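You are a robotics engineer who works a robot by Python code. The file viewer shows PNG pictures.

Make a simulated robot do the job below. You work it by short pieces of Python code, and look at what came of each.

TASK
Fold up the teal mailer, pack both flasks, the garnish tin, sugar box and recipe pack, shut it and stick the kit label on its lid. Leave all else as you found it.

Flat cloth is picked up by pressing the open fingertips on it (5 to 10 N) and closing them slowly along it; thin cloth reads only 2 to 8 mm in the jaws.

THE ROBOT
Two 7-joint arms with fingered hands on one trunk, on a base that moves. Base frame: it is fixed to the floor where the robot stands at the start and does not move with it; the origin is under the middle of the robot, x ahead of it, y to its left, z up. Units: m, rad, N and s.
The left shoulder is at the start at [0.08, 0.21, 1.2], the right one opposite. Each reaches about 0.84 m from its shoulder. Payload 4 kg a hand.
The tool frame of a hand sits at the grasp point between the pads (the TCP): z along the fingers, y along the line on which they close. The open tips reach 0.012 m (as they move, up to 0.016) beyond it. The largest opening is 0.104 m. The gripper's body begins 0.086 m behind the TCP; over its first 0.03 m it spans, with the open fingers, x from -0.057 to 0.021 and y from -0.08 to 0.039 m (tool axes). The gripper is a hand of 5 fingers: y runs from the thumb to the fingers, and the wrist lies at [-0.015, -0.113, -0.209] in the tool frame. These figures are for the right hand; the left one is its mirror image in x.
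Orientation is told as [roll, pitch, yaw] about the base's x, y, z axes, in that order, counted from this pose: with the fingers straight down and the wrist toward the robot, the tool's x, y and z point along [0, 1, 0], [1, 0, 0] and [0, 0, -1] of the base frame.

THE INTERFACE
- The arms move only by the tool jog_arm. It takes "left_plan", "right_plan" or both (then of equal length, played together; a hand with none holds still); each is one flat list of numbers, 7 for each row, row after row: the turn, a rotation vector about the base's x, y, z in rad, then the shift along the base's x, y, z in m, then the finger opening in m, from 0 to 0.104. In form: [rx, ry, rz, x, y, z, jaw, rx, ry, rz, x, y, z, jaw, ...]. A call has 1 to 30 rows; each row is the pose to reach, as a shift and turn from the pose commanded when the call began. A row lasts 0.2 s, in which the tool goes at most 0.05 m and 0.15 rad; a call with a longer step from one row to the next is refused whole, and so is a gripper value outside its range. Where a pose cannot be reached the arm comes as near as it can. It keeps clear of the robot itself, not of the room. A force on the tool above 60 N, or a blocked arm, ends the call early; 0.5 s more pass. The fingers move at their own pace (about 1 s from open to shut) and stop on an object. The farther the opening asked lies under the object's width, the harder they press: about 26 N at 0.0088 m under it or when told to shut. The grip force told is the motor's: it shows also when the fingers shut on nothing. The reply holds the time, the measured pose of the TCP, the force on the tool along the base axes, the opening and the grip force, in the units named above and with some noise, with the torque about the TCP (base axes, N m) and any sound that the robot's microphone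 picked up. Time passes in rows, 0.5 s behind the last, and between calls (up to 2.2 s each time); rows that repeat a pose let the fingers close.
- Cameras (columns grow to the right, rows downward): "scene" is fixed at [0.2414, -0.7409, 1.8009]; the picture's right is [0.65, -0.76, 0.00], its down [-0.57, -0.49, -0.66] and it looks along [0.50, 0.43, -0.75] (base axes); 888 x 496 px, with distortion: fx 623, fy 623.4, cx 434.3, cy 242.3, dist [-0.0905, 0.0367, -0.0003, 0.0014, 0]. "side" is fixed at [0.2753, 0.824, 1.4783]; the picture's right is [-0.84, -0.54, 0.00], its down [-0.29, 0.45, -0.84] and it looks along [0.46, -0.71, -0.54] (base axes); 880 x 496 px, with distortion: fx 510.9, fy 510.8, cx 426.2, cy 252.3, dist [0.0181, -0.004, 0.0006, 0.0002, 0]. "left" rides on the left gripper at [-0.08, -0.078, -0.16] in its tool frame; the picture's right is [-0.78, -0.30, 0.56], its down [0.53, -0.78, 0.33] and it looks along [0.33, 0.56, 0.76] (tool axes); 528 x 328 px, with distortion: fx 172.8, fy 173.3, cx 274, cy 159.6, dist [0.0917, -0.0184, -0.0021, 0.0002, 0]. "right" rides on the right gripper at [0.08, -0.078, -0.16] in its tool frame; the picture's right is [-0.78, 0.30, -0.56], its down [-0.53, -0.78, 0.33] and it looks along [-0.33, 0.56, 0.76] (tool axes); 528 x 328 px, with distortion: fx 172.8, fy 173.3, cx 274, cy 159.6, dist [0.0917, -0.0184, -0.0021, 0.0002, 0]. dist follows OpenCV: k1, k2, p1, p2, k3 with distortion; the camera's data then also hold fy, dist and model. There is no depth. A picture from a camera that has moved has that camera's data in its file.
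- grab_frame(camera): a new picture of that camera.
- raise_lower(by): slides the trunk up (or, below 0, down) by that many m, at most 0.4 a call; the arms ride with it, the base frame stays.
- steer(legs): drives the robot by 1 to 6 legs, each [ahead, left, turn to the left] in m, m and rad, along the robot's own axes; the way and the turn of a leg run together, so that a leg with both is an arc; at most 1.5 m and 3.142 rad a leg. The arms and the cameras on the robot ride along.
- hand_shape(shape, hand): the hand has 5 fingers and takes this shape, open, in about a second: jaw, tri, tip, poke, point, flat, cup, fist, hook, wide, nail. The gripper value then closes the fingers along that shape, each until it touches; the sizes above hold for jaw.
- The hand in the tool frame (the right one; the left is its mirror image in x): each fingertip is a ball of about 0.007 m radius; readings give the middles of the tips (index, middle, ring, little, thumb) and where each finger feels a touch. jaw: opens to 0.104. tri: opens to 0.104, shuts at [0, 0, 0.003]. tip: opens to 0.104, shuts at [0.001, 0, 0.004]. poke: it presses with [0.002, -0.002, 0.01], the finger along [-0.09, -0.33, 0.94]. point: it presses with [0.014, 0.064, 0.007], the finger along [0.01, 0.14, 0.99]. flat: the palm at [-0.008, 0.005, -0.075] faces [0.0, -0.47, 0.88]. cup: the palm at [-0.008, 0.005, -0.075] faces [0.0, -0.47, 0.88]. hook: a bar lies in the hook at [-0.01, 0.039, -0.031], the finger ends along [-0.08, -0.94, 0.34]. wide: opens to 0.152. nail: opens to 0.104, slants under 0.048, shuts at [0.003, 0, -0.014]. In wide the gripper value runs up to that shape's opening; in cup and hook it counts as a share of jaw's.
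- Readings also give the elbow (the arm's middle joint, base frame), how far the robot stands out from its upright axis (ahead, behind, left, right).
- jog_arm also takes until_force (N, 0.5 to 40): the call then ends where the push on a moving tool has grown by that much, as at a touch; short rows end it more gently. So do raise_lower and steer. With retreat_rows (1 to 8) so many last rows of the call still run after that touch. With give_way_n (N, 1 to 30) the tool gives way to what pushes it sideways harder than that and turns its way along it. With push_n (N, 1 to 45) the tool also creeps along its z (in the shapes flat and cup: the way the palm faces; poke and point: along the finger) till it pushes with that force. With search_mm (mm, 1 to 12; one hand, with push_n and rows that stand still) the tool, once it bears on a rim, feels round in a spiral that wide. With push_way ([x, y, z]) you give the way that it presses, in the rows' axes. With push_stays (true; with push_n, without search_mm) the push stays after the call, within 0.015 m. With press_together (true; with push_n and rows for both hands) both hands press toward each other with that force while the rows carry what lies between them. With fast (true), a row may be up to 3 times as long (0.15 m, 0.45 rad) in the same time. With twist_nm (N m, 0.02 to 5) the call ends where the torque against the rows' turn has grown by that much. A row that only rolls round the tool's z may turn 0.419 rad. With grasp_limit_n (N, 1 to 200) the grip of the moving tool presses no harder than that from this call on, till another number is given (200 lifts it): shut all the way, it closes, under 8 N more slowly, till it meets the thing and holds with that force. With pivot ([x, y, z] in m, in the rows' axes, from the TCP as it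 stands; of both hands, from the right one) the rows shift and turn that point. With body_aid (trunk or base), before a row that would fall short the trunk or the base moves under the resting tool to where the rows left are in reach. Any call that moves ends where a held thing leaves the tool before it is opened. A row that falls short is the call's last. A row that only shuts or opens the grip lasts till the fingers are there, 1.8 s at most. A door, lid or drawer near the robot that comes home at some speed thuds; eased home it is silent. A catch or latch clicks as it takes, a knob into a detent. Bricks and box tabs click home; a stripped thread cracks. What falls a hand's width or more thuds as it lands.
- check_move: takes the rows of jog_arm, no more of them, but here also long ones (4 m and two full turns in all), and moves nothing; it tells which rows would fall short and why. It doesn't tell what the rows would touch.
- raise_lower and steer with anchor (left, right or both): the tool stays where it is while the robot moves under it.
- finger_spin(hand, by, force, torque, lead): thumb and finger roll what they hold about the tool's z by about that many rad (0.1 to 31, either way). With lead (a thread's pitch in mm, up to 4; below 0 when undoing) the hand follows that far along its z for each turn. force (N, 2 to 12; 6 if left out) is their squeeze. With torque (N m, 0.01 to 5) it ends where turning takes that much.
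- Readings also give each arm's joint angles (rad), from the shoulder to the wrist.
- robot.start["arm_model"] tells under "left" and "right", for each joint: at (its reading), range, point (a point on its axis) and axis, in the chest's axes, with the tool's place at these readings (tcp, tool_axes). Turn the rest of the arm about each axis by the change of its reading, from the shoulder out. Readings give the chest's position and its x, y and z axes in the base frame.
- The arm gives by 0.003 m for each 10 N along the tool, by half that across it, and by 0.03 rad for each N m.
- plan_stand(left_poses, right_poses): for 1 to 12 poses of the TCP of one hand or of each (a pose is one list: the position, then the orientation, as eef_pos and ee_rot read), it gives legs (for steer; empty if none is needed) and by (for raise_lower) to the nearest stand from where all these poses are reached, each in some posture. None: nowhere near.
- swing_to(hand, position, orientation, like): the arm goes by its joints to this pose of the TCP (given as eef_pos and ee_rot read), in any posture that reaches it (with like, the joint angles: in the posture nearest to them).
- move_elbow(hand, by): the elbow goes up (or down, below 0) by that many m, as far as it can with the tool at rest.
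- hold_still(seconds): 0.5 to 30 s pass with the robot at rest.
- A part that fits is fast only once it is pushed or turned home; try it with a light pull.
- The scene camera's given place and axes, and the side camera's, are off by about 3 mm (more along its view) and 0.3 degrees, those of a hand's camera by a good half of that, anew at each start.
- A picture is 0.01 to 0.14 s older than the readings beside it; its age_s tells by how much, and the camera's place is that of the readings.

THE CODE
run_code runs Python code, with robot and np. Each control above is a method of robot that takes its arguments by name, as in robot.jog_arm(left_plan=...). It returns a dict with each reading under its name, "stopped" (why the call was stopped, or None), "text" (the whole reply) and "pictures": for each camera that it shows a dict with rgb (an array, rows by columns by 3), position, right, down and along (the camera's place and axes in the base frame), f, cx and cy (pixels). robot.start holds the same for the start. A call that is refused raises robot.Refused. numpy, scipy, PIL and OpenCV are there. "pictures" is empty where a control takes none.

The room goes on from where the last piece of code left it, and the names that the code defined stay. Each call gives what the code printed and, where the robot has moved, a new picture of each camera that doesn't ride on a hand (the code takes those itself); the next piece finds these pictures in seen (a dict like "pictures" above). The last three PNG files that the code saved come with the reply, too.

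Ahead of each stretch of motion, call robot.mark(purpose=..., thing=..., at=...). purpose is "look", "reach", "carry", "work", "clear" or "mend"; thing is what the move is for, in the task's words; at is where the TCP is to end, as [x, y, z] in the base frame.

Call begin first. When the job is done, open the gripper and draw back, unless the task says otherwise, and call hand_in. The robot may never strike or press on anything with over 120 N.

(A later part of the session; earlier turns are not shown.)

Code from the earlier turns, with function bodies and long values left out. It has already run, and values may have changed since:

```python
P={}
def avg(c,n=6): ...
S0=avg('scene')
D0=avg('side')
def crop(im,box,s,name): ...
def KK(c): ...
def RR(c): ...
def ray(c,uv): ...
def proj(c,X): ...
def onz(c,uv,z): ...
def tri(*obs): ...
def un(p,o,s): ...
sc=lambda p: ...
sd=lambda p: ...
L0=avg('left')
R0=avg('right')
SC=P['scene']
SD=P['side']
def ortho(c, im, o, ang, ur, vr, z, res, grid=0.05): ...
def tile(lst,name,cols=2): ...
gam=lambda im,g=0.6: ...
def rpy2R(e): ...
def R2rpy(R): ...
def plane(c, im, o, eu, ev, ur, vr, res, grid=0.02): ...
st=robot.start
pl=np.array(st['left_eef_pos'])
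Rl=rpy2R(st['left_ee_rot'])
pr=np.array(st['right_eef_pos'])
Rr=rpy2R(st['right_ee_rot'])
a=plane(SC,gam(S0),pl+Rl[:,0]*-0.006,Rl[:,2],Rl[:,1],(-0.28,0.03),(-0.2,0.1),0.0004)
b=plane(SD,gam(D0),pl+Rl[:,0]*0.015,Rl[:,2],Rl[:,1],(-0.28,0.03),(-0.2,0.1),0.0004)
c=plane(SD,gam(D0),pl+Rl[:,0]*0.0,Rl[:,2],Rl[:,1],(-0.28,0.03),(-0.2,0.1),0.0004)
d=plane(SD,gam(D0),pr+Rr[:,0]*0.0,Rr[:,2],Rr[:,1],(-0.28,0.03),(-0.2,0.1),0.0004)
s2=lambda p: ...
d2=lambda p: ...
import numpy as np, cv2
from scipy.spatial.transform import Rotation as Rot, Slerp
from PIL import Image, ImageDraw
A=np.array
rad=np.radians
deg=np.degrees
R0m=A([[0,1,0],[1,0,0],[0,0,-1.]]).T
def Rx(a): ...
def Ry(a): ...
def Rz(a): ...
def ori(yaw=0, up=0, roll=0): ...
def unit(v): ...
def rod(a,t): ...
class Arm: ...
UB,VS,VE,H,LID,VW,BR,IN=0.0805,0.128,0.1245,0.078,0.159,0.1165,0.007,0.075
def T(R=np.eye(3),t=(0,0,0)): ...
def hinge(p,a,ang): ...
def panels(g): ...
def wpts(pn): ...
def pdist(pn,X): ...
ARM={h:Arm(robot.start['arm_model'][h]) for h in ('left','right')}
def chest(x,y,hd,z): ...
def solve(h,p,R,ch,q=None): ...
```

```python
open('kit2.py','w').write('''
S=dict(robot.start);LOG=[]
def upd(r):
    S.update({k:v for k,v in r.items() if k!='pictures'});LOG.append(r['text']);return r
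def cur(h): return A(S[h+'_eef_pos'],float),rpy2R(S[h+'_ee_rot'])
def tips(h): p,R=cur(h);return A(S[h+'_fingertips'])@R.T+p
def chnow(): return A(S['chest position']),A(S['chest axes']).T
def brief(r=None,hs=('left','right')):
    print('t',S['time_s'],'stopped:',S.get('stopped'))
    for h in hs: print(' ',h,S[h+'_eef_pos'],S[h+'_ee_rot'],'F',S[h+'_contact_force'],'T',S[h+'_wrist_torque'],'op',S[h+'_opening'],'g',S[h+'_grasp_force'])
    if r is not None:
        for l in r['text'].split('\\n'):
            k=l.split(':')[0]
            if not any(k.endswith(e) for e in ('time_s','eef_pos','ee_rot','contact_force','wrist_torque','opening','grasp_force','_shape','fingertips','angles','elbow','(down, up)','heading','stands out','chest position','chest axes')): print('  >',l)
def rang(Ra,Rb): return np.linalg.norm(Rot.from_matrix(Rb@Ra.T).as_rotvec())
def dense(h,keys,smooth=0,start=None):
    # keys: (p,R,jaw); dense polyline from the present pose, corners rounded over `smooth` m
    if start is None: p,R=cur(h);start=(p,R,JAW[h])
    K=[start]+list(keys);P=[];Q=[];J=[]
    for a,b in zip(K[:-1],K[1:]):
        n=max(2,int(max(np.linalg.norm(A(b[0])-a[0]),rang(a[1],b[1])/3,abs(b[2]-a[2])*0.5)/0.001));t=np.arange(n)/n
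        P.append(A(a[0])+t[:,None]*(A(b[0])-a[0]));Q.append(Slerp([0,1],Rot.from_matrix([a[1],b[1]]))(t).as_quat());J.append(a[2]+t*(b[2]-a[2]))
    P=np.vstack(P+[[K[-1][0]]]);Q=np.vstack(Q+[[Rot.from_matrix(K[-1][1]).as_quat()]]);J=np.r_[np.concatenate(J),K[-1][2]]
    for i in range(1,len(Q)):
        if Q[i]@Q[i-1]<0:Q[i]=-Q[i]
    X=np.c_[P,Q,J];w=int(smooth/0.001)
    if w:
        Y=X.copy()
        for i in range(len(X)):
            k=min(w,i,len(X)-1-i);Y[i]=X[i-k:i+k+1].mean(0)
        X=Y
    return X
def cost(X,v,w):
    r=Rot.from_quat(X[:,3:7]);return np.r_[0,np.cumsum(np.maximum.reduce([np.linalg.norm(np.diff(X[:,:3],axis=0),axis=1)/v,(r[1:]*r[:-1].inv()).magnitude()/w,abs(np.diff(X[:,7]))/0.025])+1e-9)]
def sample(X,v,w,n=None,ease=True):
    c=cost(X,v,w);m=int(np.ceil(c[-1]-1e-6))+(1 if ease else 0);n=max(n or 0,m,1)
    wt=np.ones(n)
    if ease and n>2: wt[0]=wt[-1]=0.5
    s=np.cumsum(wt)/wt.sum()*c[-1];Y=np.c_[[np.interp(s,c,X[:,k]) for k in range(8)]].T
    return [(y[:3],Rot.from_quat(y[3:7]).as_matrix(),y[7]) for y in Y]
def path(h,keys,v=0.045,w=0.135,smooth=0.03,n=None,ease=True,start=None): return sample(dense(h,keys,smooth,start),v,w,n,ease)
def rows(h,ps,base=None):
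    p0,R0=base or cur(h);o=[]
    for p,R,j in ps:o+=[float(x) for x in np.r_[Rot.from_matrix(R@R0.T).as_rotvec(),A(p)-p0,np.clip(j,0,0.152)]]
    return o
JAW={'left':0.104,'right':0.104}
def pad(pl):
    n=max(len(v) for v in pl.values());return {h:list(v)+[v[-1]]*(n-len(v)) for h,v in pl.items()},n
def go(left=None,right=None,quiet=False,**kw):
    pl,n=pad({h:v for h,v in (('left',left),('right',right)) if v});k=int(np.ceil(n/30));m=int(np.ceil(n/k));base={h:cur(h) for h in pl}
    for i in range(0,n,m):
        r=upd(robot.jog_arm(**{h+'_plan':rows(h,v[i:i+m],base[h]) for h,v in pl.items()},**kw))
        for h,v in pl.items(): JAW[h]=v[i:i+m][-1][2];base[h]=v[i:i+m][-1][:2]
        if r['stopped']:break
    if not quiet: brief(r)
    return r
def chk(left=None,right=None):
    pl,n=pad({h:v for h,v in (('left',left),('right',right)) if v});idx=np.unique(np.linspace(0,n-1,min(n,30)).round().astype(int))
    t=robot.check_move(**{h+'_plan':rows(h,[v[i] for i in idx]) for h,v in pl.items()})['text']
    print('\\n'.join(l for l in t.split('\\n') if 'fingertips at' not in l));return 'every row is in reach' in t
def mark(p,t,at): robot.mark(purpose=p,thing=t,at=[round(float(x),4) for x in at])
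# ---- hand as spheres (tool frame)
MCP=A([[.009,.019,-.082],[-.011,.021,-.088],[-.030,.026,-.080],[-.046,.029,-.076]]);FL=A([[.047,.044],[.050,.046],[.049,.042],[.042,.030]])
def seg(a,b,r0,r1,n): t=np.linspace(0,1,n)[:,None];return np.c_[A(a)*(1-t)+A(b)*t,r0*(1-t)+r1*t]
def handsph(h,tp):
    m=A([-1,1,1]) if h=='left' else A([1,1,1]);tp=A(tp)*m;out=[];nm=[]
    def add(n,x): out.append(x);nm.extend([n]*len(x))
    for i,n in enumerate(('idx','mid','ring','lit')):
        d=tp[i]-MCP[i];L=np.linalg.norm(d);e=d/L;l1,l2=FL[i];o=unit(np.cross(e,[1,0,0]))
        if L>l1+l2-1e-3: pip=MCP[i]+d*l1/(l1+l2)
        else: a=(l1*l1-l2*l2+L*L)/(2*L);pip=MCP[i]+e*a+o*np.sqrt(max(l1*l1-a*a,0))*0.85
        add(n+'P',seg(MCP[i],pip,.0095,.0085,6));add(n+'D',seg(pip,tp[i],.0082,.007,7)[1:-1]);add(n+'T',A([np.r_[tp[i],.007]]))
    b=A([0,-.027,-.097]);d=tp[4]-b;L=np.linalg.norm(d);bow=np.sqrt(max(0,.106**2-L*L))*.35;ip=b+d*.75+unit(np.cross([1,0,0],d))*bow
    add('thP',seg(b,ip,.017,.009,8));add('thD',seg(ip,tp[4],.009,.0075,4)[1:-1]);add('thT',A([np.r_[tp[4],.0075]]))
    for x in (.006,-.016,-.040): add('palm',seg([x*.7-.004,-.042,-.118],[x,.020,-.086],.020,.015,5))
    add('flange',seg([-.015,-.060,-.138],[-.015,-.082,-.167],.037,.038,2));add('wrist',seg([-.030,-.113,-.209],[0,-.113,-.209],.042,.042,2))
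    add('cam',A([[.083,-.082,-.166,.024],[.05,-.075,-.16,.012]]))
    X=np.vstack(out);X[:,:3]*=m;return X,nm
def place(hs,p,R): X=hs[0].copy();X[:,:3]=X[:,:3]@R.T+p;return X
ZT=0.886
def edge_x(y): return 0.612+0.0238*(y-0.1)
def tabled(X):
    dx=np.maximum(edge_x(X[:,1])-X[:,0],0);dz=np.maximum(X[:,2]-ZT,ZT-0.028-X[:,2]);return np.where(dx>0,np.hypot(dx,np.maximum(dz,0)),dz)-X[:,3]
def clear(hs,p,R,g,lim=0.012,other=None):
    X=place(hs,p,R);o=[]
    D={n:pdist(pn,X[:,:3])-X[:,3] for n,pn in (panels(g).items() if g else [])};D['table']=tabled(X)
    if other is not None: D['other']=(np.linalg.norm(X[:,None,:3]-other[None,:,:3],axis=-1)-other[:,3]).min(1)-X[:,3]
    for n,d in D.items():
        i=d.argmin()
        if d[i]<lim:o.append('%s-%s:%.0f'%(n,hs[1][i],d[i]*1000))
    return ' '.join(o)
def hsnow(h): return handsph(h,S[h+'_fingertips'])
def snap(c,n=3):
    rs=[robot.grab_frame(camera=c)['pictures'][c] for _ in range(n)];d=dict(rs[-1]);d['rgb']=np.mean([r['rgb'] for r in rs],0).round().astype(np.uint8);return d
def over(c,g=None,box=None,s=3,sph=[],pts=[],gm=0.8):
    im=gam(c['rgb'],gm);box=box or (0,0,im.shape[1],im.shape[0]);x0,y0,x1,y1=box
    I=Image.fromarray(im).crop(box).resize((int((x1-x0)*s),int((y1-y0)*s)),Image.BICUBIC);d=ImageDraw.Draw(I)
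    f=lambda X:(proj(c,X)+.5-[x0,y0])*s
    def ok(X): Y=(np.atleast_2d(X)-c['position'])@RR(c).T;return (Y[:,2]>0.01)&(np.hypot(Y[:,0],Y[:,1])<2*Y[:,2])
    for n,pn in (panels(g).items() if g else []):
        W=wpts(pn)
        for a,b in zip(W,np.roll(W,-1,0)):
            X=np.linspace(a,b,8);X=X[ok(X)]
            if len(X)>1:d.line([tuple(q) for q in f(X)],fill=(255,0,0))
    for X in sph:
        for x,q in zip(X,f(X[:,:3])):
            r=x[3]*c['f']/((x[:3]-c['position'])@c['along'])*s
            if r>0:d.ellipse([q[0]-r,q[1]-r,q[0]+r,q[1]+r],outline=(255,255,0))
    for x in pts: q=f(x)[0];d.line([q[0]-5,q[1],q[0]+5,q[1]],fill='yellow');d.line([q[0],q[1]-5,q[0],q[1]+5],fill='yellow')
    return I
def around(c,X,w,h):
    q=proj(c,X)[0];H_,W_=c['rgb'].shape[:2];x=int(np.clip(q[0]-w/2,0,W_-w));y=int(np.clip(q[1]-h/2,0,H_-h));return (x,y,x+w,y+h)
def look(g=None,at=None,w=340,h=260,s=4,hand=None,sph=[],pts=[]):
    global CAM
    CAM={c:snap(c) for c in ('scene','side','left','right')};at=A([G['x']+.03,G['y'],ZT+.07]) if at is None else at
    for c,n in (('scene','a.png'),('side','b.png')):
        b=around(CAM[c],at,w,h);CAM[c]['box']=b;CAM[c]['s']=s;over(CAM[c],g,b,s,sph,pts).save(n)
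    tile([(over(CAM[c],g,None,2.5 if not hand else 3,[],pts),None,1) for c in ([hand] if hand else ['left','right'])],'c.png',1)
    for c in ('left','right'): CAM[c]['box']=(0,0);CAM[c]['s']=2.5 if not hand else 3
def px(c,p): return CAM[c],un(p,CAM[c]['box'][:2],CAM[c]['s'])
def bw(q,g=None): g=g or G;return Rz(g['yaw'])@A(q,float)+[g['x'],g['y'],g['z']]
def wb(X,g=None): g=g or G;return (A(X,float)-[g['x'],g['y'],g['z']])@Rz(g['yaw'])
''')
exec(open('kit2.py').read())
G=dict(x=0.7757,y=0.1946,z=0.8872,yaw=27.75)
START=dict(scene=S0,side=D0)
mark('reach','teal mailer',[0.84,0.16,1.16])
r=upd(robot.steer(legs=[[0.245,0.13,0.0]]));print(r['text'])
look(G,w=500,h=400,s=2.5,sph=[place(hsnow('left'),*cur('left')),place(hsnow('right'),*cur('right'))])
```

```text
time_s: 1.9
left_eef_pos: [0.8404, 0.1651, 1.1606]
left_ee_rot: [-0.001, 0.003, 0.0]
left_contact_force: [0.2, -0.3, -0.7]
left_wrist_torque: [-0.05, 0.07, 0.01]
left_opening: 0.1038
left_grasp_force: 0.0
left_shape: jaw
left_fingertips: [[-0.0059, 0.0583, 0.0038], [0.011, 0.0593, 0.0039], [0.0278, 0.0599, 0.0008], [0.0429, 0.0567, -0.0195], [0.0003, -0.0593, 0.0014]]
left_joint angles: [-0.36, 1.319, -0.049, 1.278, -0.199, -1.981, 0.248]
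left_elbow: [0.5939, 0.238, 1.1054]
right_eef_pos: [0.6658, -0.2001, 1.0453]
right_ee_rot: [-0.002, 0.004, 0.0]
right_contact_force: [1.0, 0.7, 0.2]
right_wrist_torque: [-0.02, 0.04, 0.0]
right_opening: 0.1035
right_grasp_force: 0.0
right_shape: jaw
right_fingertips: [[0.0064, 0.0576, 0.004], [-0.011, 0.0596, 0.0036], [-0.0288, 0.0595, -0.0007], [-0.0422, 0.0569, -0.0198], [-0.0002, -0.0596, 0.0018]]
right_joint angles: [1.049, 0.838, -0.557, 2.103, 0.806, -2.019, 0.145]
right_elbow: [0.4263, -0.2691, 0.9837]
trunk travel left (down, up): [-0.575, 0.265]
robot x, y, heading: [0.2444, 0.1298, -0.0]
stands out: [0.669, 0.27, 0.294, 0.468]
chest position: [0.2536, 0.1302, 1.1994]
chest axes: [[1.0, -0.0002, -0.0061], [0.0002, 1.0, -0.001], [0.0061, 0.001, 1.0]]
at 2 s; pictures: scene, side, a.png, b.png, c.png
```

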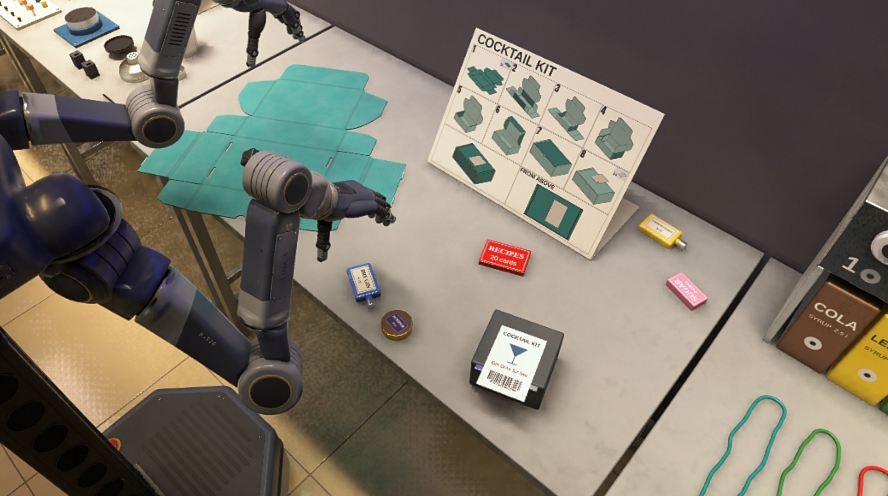

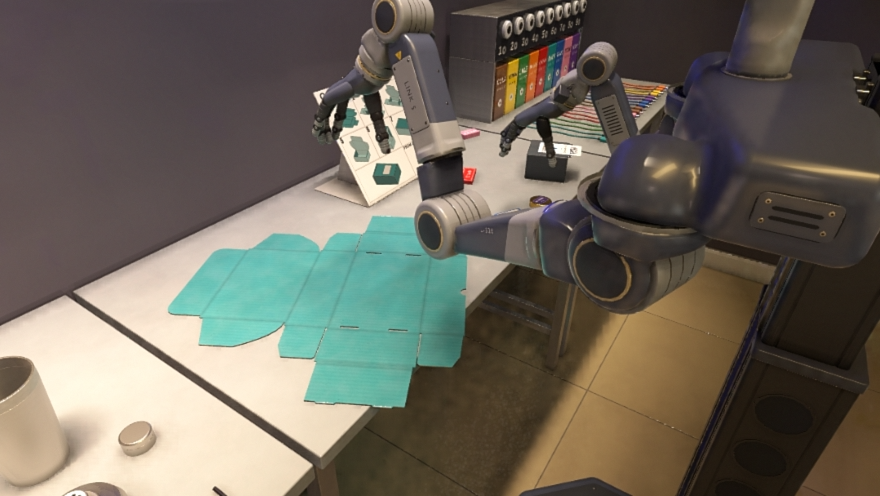

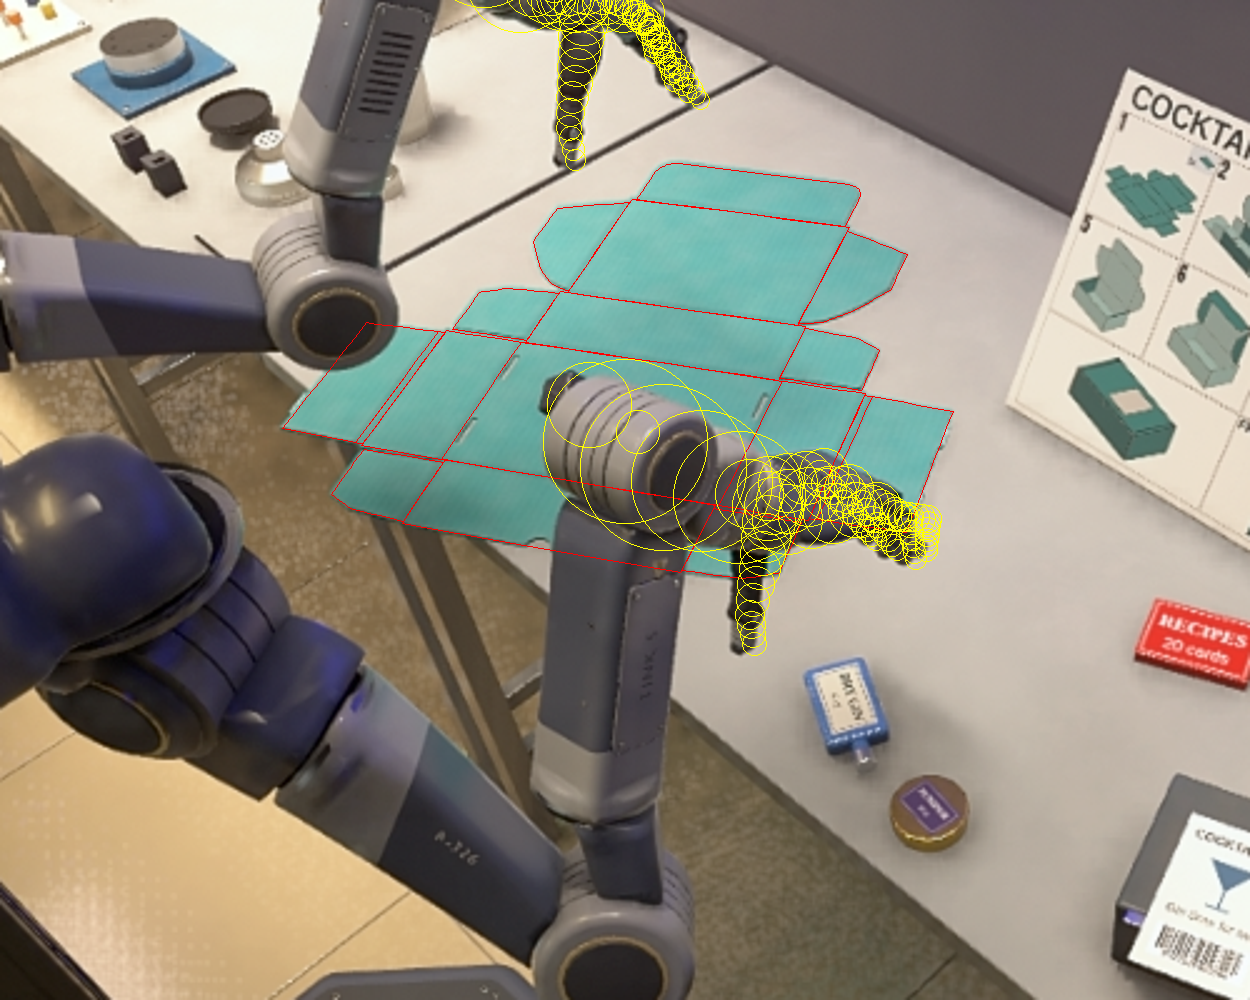

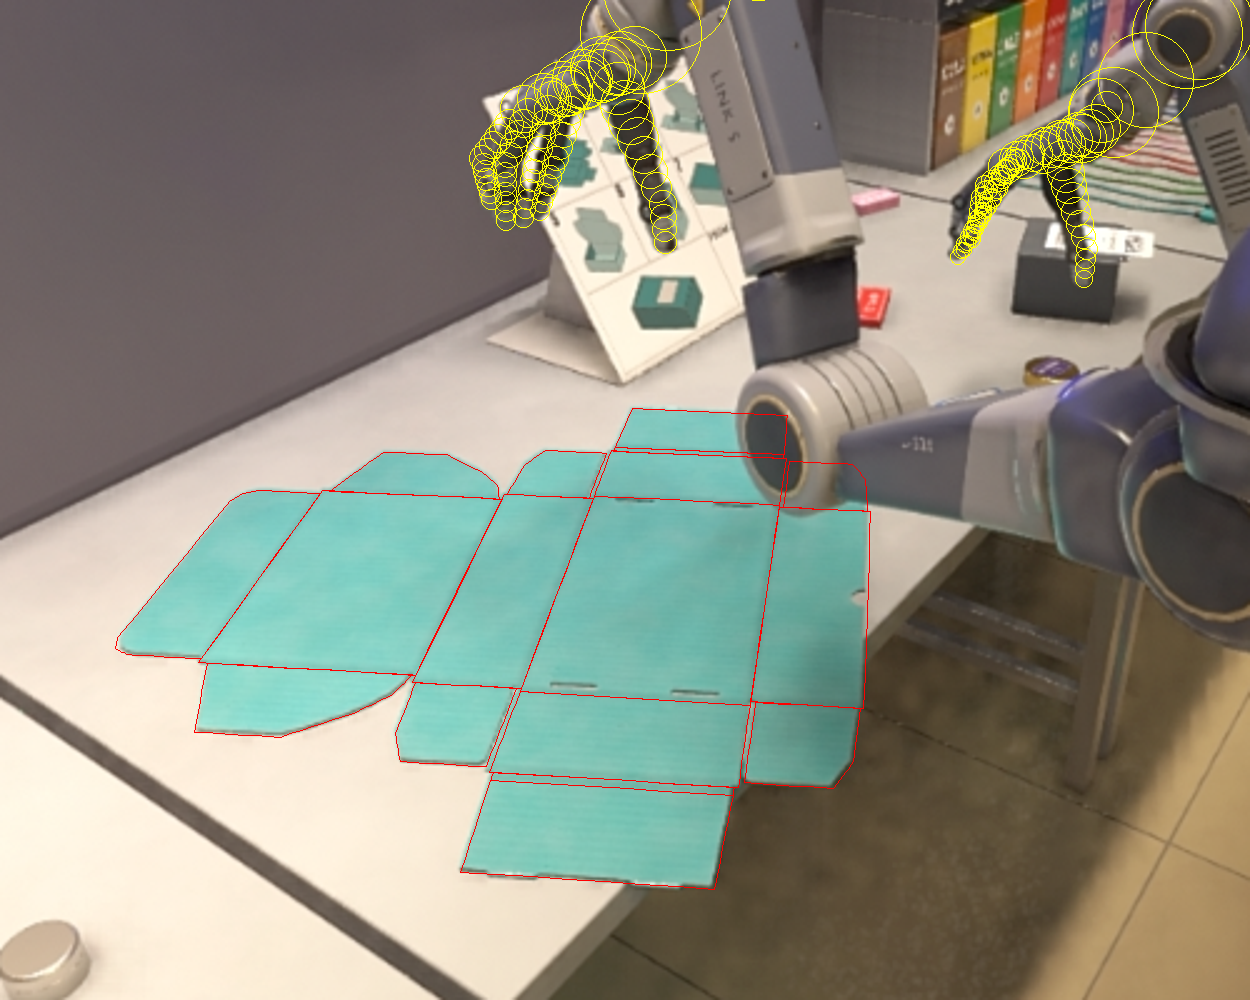

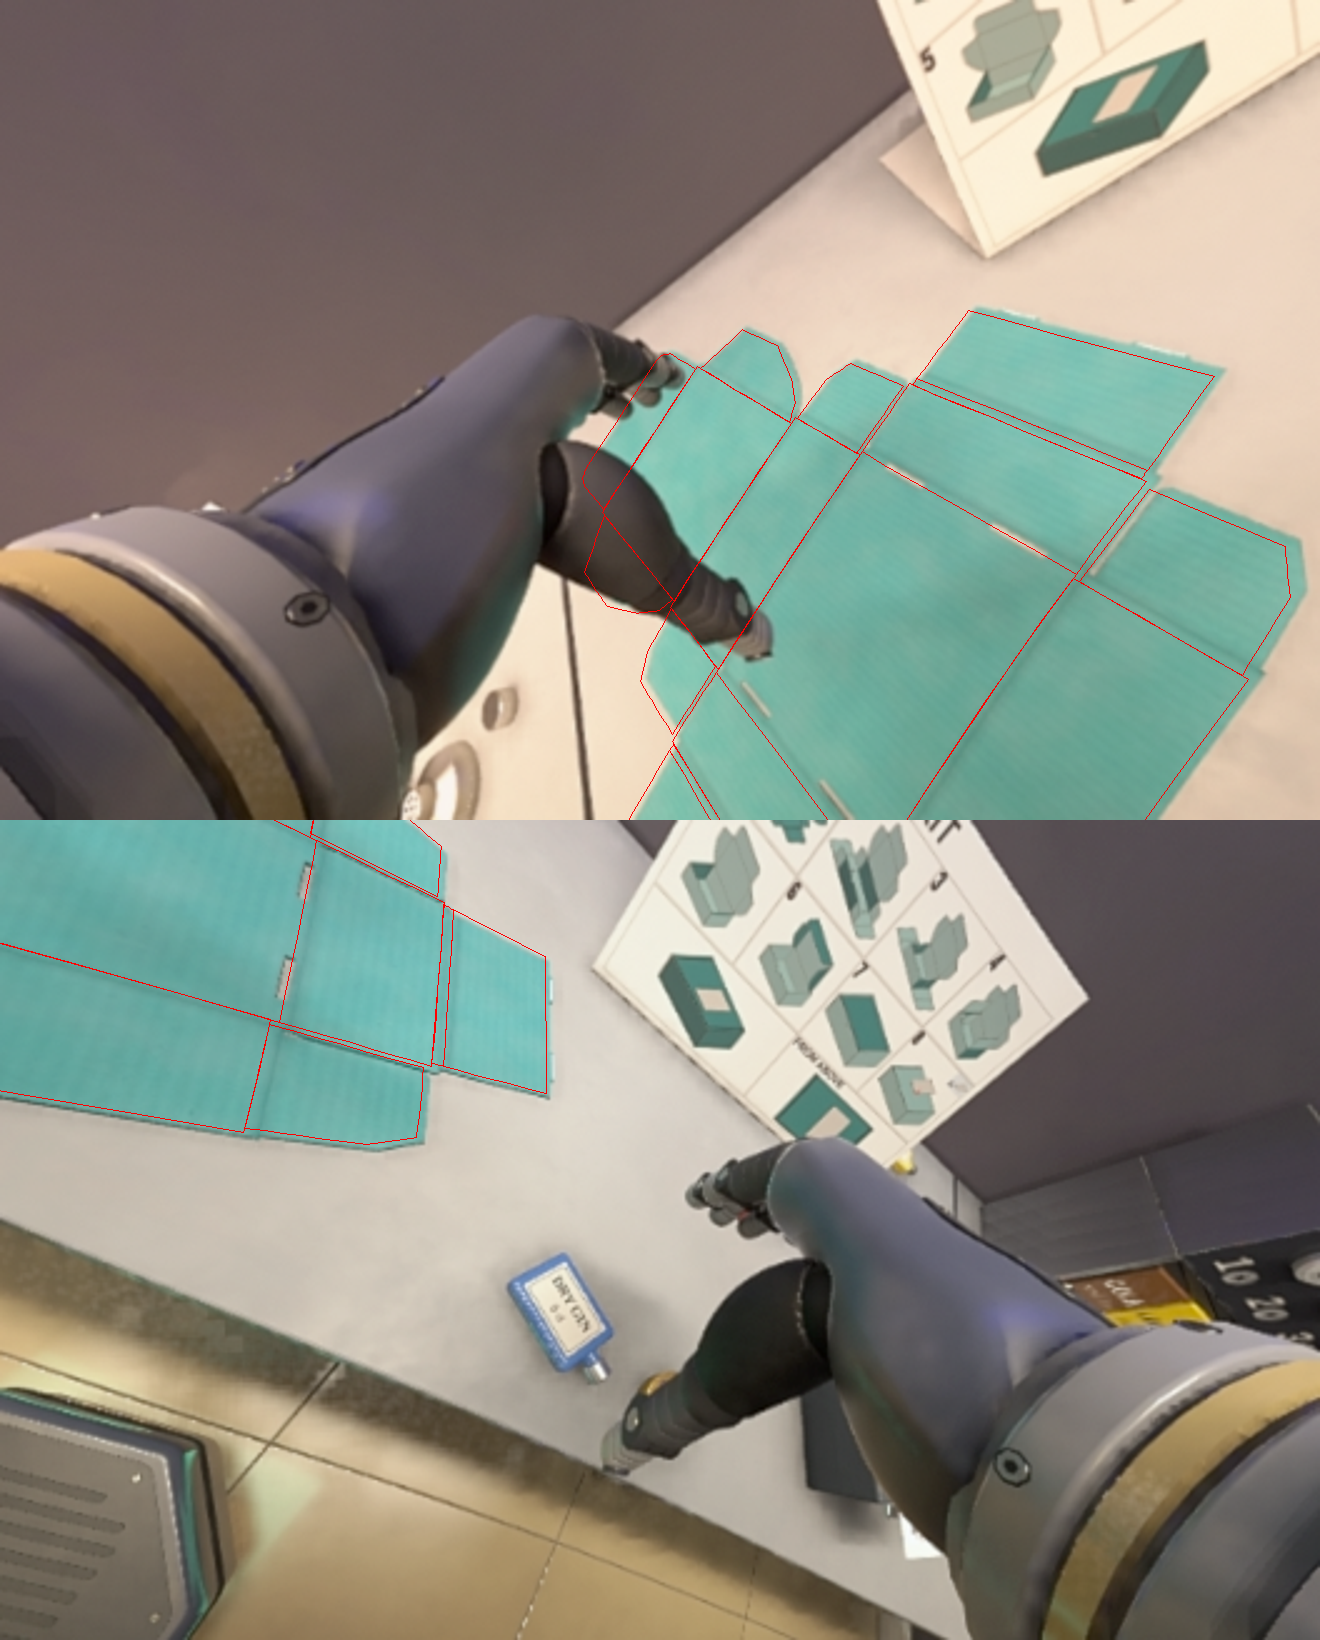

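```python
R1=ori(G['yaw'],1.2);p1=bw([-0.007,0.03,0.0015+0.0105+0.012])
pl=path('left',[(p1+[0,0,0.06],R1,0.104),(p1,R1,0.104)])
if chk(left=pl):
    mark('reach','teal mailer',p1-[0,0,0.012])
    go(left=pl)
    r=go(left=path('left',[(p1-[0,0,0.02],R1,0.104)],v=0.003,ease=False),until_force=3)
    print(tips('left'),S['left_joint angles'],S['left_elbow'],S['chest position'])
```

```text
every row is in reach
t 4.7 stopped: None
  left [0.7532, 0.2157, 0.9118] [-0.001, -0.022, 0.478] F [0.9, 1.1, -1.2] T [-0.01, -0.02, -0.01] op 0.1036 g 0.2
  right [0.6638, -0.2024, 1.0449] [0.001, 0.004, 0.0] F [0.3, -0.5, -0.5] T [0.01, -0.01, 0.02] op 0.1035 g 0.1
  > left joints allow a turn about the tool's z of: [4.189, -2.443]
t 6.4 stopped: None
  left [0.7557, 0.2178, 0.893] [0.003, -0.025, 0.487] F [-0.1, 0.0, 1.6] T [0.02, -0.02, 0.03] op 0.1036 g 0.0
  right [0.6635, -0.2025, 1.0451] [0.001, 0.003, 0.0] F [-0.5, -1.1, 0.6] T [-0.03, 0.01, 0.0] op 0.1035 g 0.1
  > left_touch: [-, [0.0085, 0.0622, 0.0121], -, -, [0.0002, -0.0601, 0.0085]]
  > left joints allow a turn about the tool's z of: [4.189, -2.443]
[[0.81   0.2399 0.8906]
 [0.803  0.2553 0.8906]
 [0.7956 0.2704 0.8938]
 [0.7853 0.282  0.914 ]
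 [0.7026 0.1896 0.8897]] [-0.389, 0.452, -0.113, 1.691, -0.503, -1.717, 0.805] [0.432, 0.2988, 0.922] [0.251, 0.1281, 1.1999]
at 6 s; pictures: scene, side
```

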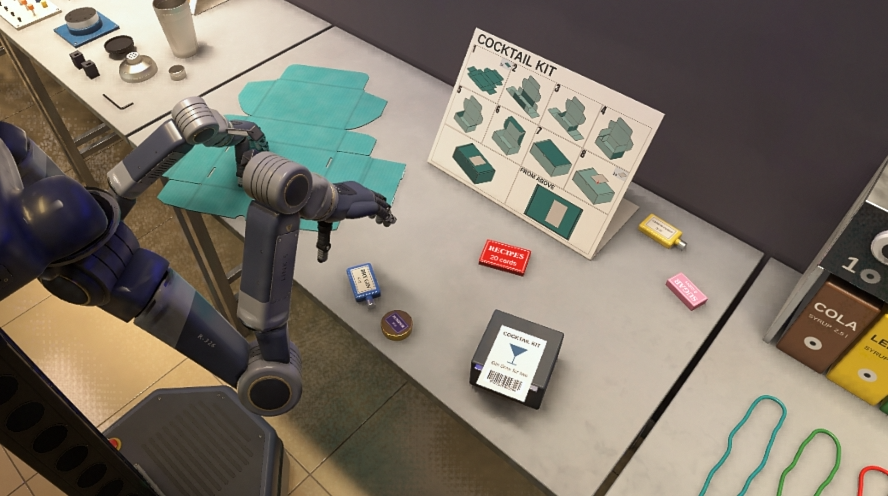

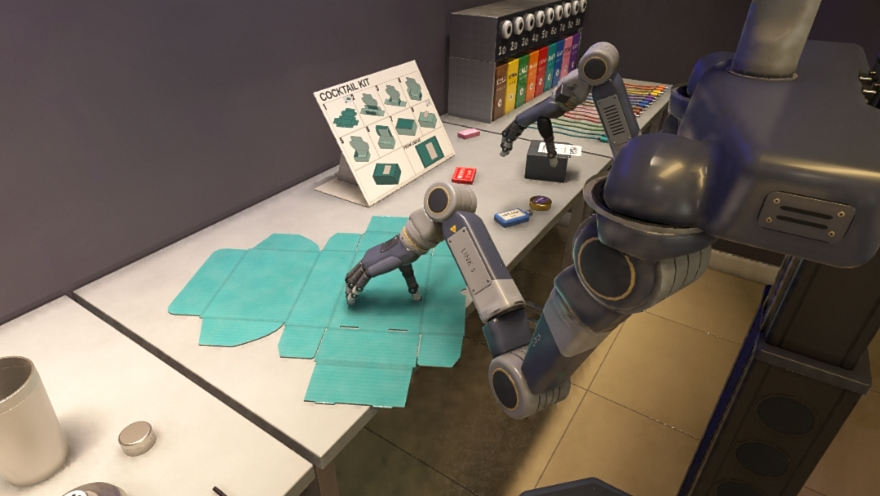

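```python
from scipy.optimize import least_squares
from scipy.ndimage import map_coordinates
views=[('scene',dict(SC,rgb=S0)),('side',dict(SD,rgb=D0)),('left',dict(P['left'],rgb=L0)),('right',dict(P['right'],rgb=R0)),('left',CAM['left']),('right',CAM['right']),('left',snap('left',5)),('right',snap('right',5))]
def adj(c,d):
    c=dict(c);U,_,V=np.linalg.svd(RR(c));Rc=U@V;c['position']=A(c['position'])+Rc.T@d[:3];Rn=Rot.from_rotvec(d[3:]).as_matrix()@Rc
    c['right'],c['down'],c['along']=Rn;return c
def teal(im): f=im.astype(float);return (f[...,1]-f[...,0])/(f.sum(2)/3+40)
# outline segments (u,v) with outward normal and the index of a free size
segs=[]
for s in (1,-1):
    segs+=[((-.1585,s*.02),(-.1585,s*.115),(-1,0),0),((-.09,s*.2015),(-.135,s*.2015),(0,s),1),((.09,s*.2015),(.135,s*.2015),(0,s),1),
     ((-.02,s*.288),(.02,s*.288),(0,s),2),((.0777,s*.22),(.0757,s*.282),(1,0),3),((-.0777,s*.22),(-.0757,s*.282),(-1,0),3),
     ((.235,s*.186),(.28,s*.186),(0,s),4),((.3895,0),(.3895,s*.085),(1,0),5),((.325,s*.112),(.365,s*.112),(0,s),6)]
mp=np.vstack([np.c_[np.linspace(a,b,8),np.tile(n,(8,1)),np.full(8,k)] for a,b,n,k in segs])
names=['scene','side','left','right'];ZB=0.8828
def unpack(x):
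    g=dict(x=x[0],y=x[1],z=ZB-0.0008,yaw=x[2]);q=np.c_[mp[:,:2]+mp[:,2:4]*x[3:10][mp[:,4].astype(int)][:,None],np.zeros(len(mp))]
    return q@Rz(g['yaw']).T+[g['x'],g['y'],g['z']],np.c_[mp[:,2:4],np.zeros(len(mp))]@Rz(g['yaw']).T,{n:x[10+6*i:16+6*i] for i,n in enumerate(names)}
x=np.r_[0.7757,0.1946,27.75,np.zeros(31)]
for it,W in enumerate((7,5,3,3)):
    X,N,D=unpack(x);obs=[]
    if it==0: X=X+[0,0,0.004]
    for n,c in views:
        cc=adj(c,D[n]);tl=teal(c['rgb']);q=proj(cc,X);Tg=np.cross(N,[0,0,1]);t=proj(cc,X+Tg*.002)-q;nn=np.c_[t[:,1],-t[:,0]];nn/=np.linalg.norm(nn,axis=1)[:,None]
        nn*=np.sign(((proj(cc,X+N*.002)-q)*nn).sum(1))[:,None];ss=np.arange(-W,W+.01,.25);I=[];O=[]
        for i in range(len(X)):
            if not(8<q[i,0]<tl.shape[1]-8 and 8<q[i,1]<tl.shape[0]-8):continue
            pr_=map_coordinates(tl,[q[i,1]+ss*nn[i,1],q[i,0]+ss*nn[i,0]],order=1);lum=map_coordinates(c['rgb'].mean(2),[q[i,1]+ss*nn[i,1],q[i,0]+ss*nn[i,0]],order=1)
            if pr_[0]<0.25 or pr_[-1]>0.02 or lum[-1]<120:continue
            k=np.argmax(pr_<(pr_[0]+pr_[-1])/2);f=(pr_[k-1]-(pr_[0]+pr_[-1])/2)/(pr_[k-1]-pr_[k]);I.append(i);O.append(q[i]+nn[i]*(ss[k-1]+.25*f))
        obs.append((n,c,A(I,int),A(O).reshape(-1,2),nn[A(I,int)]))
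    def res(x):
        X,N,D=unpack(x);o=[((proj(adj(c,D[n]),X[I])-O)*nn).sum(1)/0.8 for n,c,I,O,nn in obs if len(I)]
        for n in names: k=1 if n in('scene','side') else .55;o.append(D[n]/(k*A([.002,.002,.004,.003,.003,.003])))
        o.append(x[3:10]/.002);return np.concatenate(o)
    sol=least_squares(res,x,loss='soft_l1',x_scale=np.r_[.001,.001,.2,np.full(31,.001)]);x=sol.x
    print([len(o[2]) for o in obs],np.sqrt((sol.fun**2).mean()))
print(x[:10]);D=unpack(x)[2];print(D)
ss_,sd_=adj(snap('scene'),D['scene']),adj(snap('side'),D['side'])
tp=list(tips('left'))+list(tips('right'))
tile([(over(c,None,around(c,X,90,70),8,[np.c_[A(tp),np.full(10,.007)]],gm=.6),None,1) for c in (ss_,sd_) for X in (cur('left')[0],cur('right')[0])],'a.png')
```

```text
[115, 119, 73, 4, 71, 46, 29, 46] 0.45148214254835206
[116, 122, 74, 6, 71, 46, 30, 46] 0.36658582630350917
[117, 122, 77, 6, 75, 46, 30, 46] 0.3452715040479003
[117, 122, 77, 6, 75, 46, 30, 46] 0.34556363742617807
[ 0.7795  0.1894 27.5216  0.0002 -0.0003 -0.0001  0.0002 -0.0011  0.0002 -0.0001]
{'scene': array([ 0.0009, -0.0003,  0.0045,  0.0037, -0.0038, -0.0023]), 'side': array([ 0.0002, -0.0015,  0.0012,  0.003 , -0.0015, -0.0014]), 'left': array([ 0.0002,  0.0012,  0.0045, -0.0064, -0.0004, -0.0042]), 'right': array([ 0.0004, -0.0002,  0.0019,  0.0004, -0.0005, -0.0004])}
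at 6 s; pictures: a.png
```

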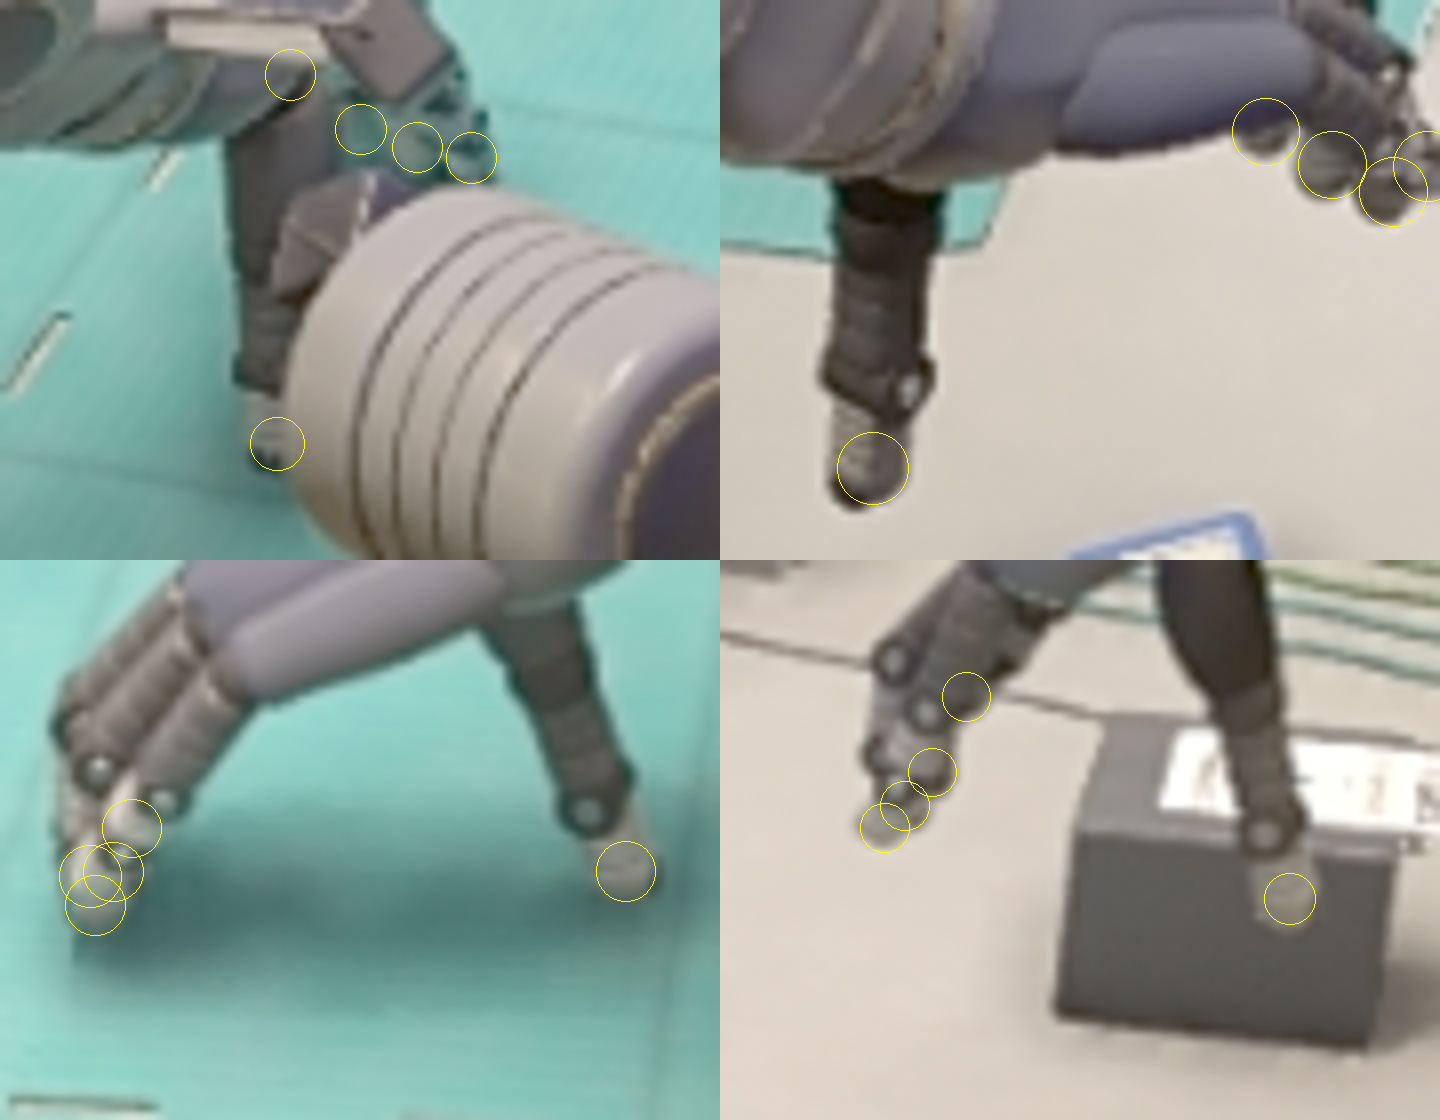

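```python
CAL=D
_snap=snap
def snap(c,n=3): return adj(_snap(c,n),CAL[c])
SCc=adj(dict(SC,rgb=S0),CAL['scene']);SDc=adj(dict(SD,rgb=D0),CAL['side'])
ZT=0.880;G=dict(x=0.7795,y=0.1894,z=0.8813,yaw=27.52)
ee=[]
for c_ in (SCc,SDc):
    for y in (0.47,0.1,-0.1,-0.3,-0.5):
        xs=np.arange(0.56,0.66,0.0005);uv=proj(c_,np.c_[xs,xs*0+y,xs*0+ZT]).astype(np.float32)
        val=cv2.remap(c_['rgb'].mean(2).astype(np.float32),uv[:,:1].copy(),uv[:,1:].copy(),cv2.INTER_LINEAR)[:,0]
        ee.append((y,xs[np.argmax(np.gradient(cv2.GaussianBlur(val[:,None],(1,9),2)[:,0]))]))
ee=A(ee);ec=np.polyfit(ee[:,0],ee[:,1],1);print(ee.T,ec)
def edge_x(y): return ec[1]+ec[0]*y
YT=-deg(np.arctan(ec[0]))
p,R=cur('left');loc=wb(p);print(loc,wb(tips('left')))
G2=dict(G,x=edge_x(0.19)+0.035,y=0.19,yaw=YT)
tgt=(bw(loc,G2),Rz(G2['yaw']-G['yaw'])@R,0.104)
pl=[(p,R,0.104)]*3+path('left',[tgt],v=0.012,w=0.05)
if chk(left=pl):
    mark('work','teal mailer',tgt[0])
    r=go(left=pl,push_n=8)
    G=G2;print(S['left_elbow'],wb(tips('left')))
    look(G,w=400,h=300,s=3.5,hand='left')
```

```text
[[ 0.47    0.1    -0.1    -0.3    -0.5     0.47    0.1    -0.1    -0.3    -0.5   ]
 [ 0.6255  0.615   0.61    0.636   0.599   0.6245  0.614   0.6095  0.6035  0.599 ]] [0.0202 0.6149]
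[-0.008   0.0362  0.0117] [[ 0.0504  0.0307  0.0093]
 [ 0.0513  0.0476  0.0093]
 [ 0.0517  0.0644  0.0125]
 [ 0.0479  0.0794  0.0327]
 [-0.0681  0.0357  0.0084]]
every row is in reach
t 9.9 stopped: None
  left [0.6473, 0.227, 0.8914] [0.003, -0.03, -0.002] F [2.3, 0.7, 11.1] T [0.03, -0.13, 0.09] op 0.0975 g 0.1
  right [0.6636, -0.2025, 1.045] [0.001, 0.003, 0.0] F [0.1, 0.5, 0.0] T [0.02, 0.01, 0.0] op 0.1035 g 0.0
  > left_touch: [-, [0.0098, 0.062, 0.0116], -, -, [-0.0011, -0.0607, 0.0086]]
  > left joints allow a turn about the tool's z of: [4.363, -0.873]
[0.3287, 0.3435, 0.9009] [[ 0.0513  0.032   0.008 ]
 [ 0.052   0.049   0.008 ]
 [ 0.0522  0.0657  0.0112]
 [ 0.0481  0.0807  0.0314]
 [-0.067   0.0355  0.007 ]]
at 13 s; pictures: scene, side, a.png, b.png, c.png
```

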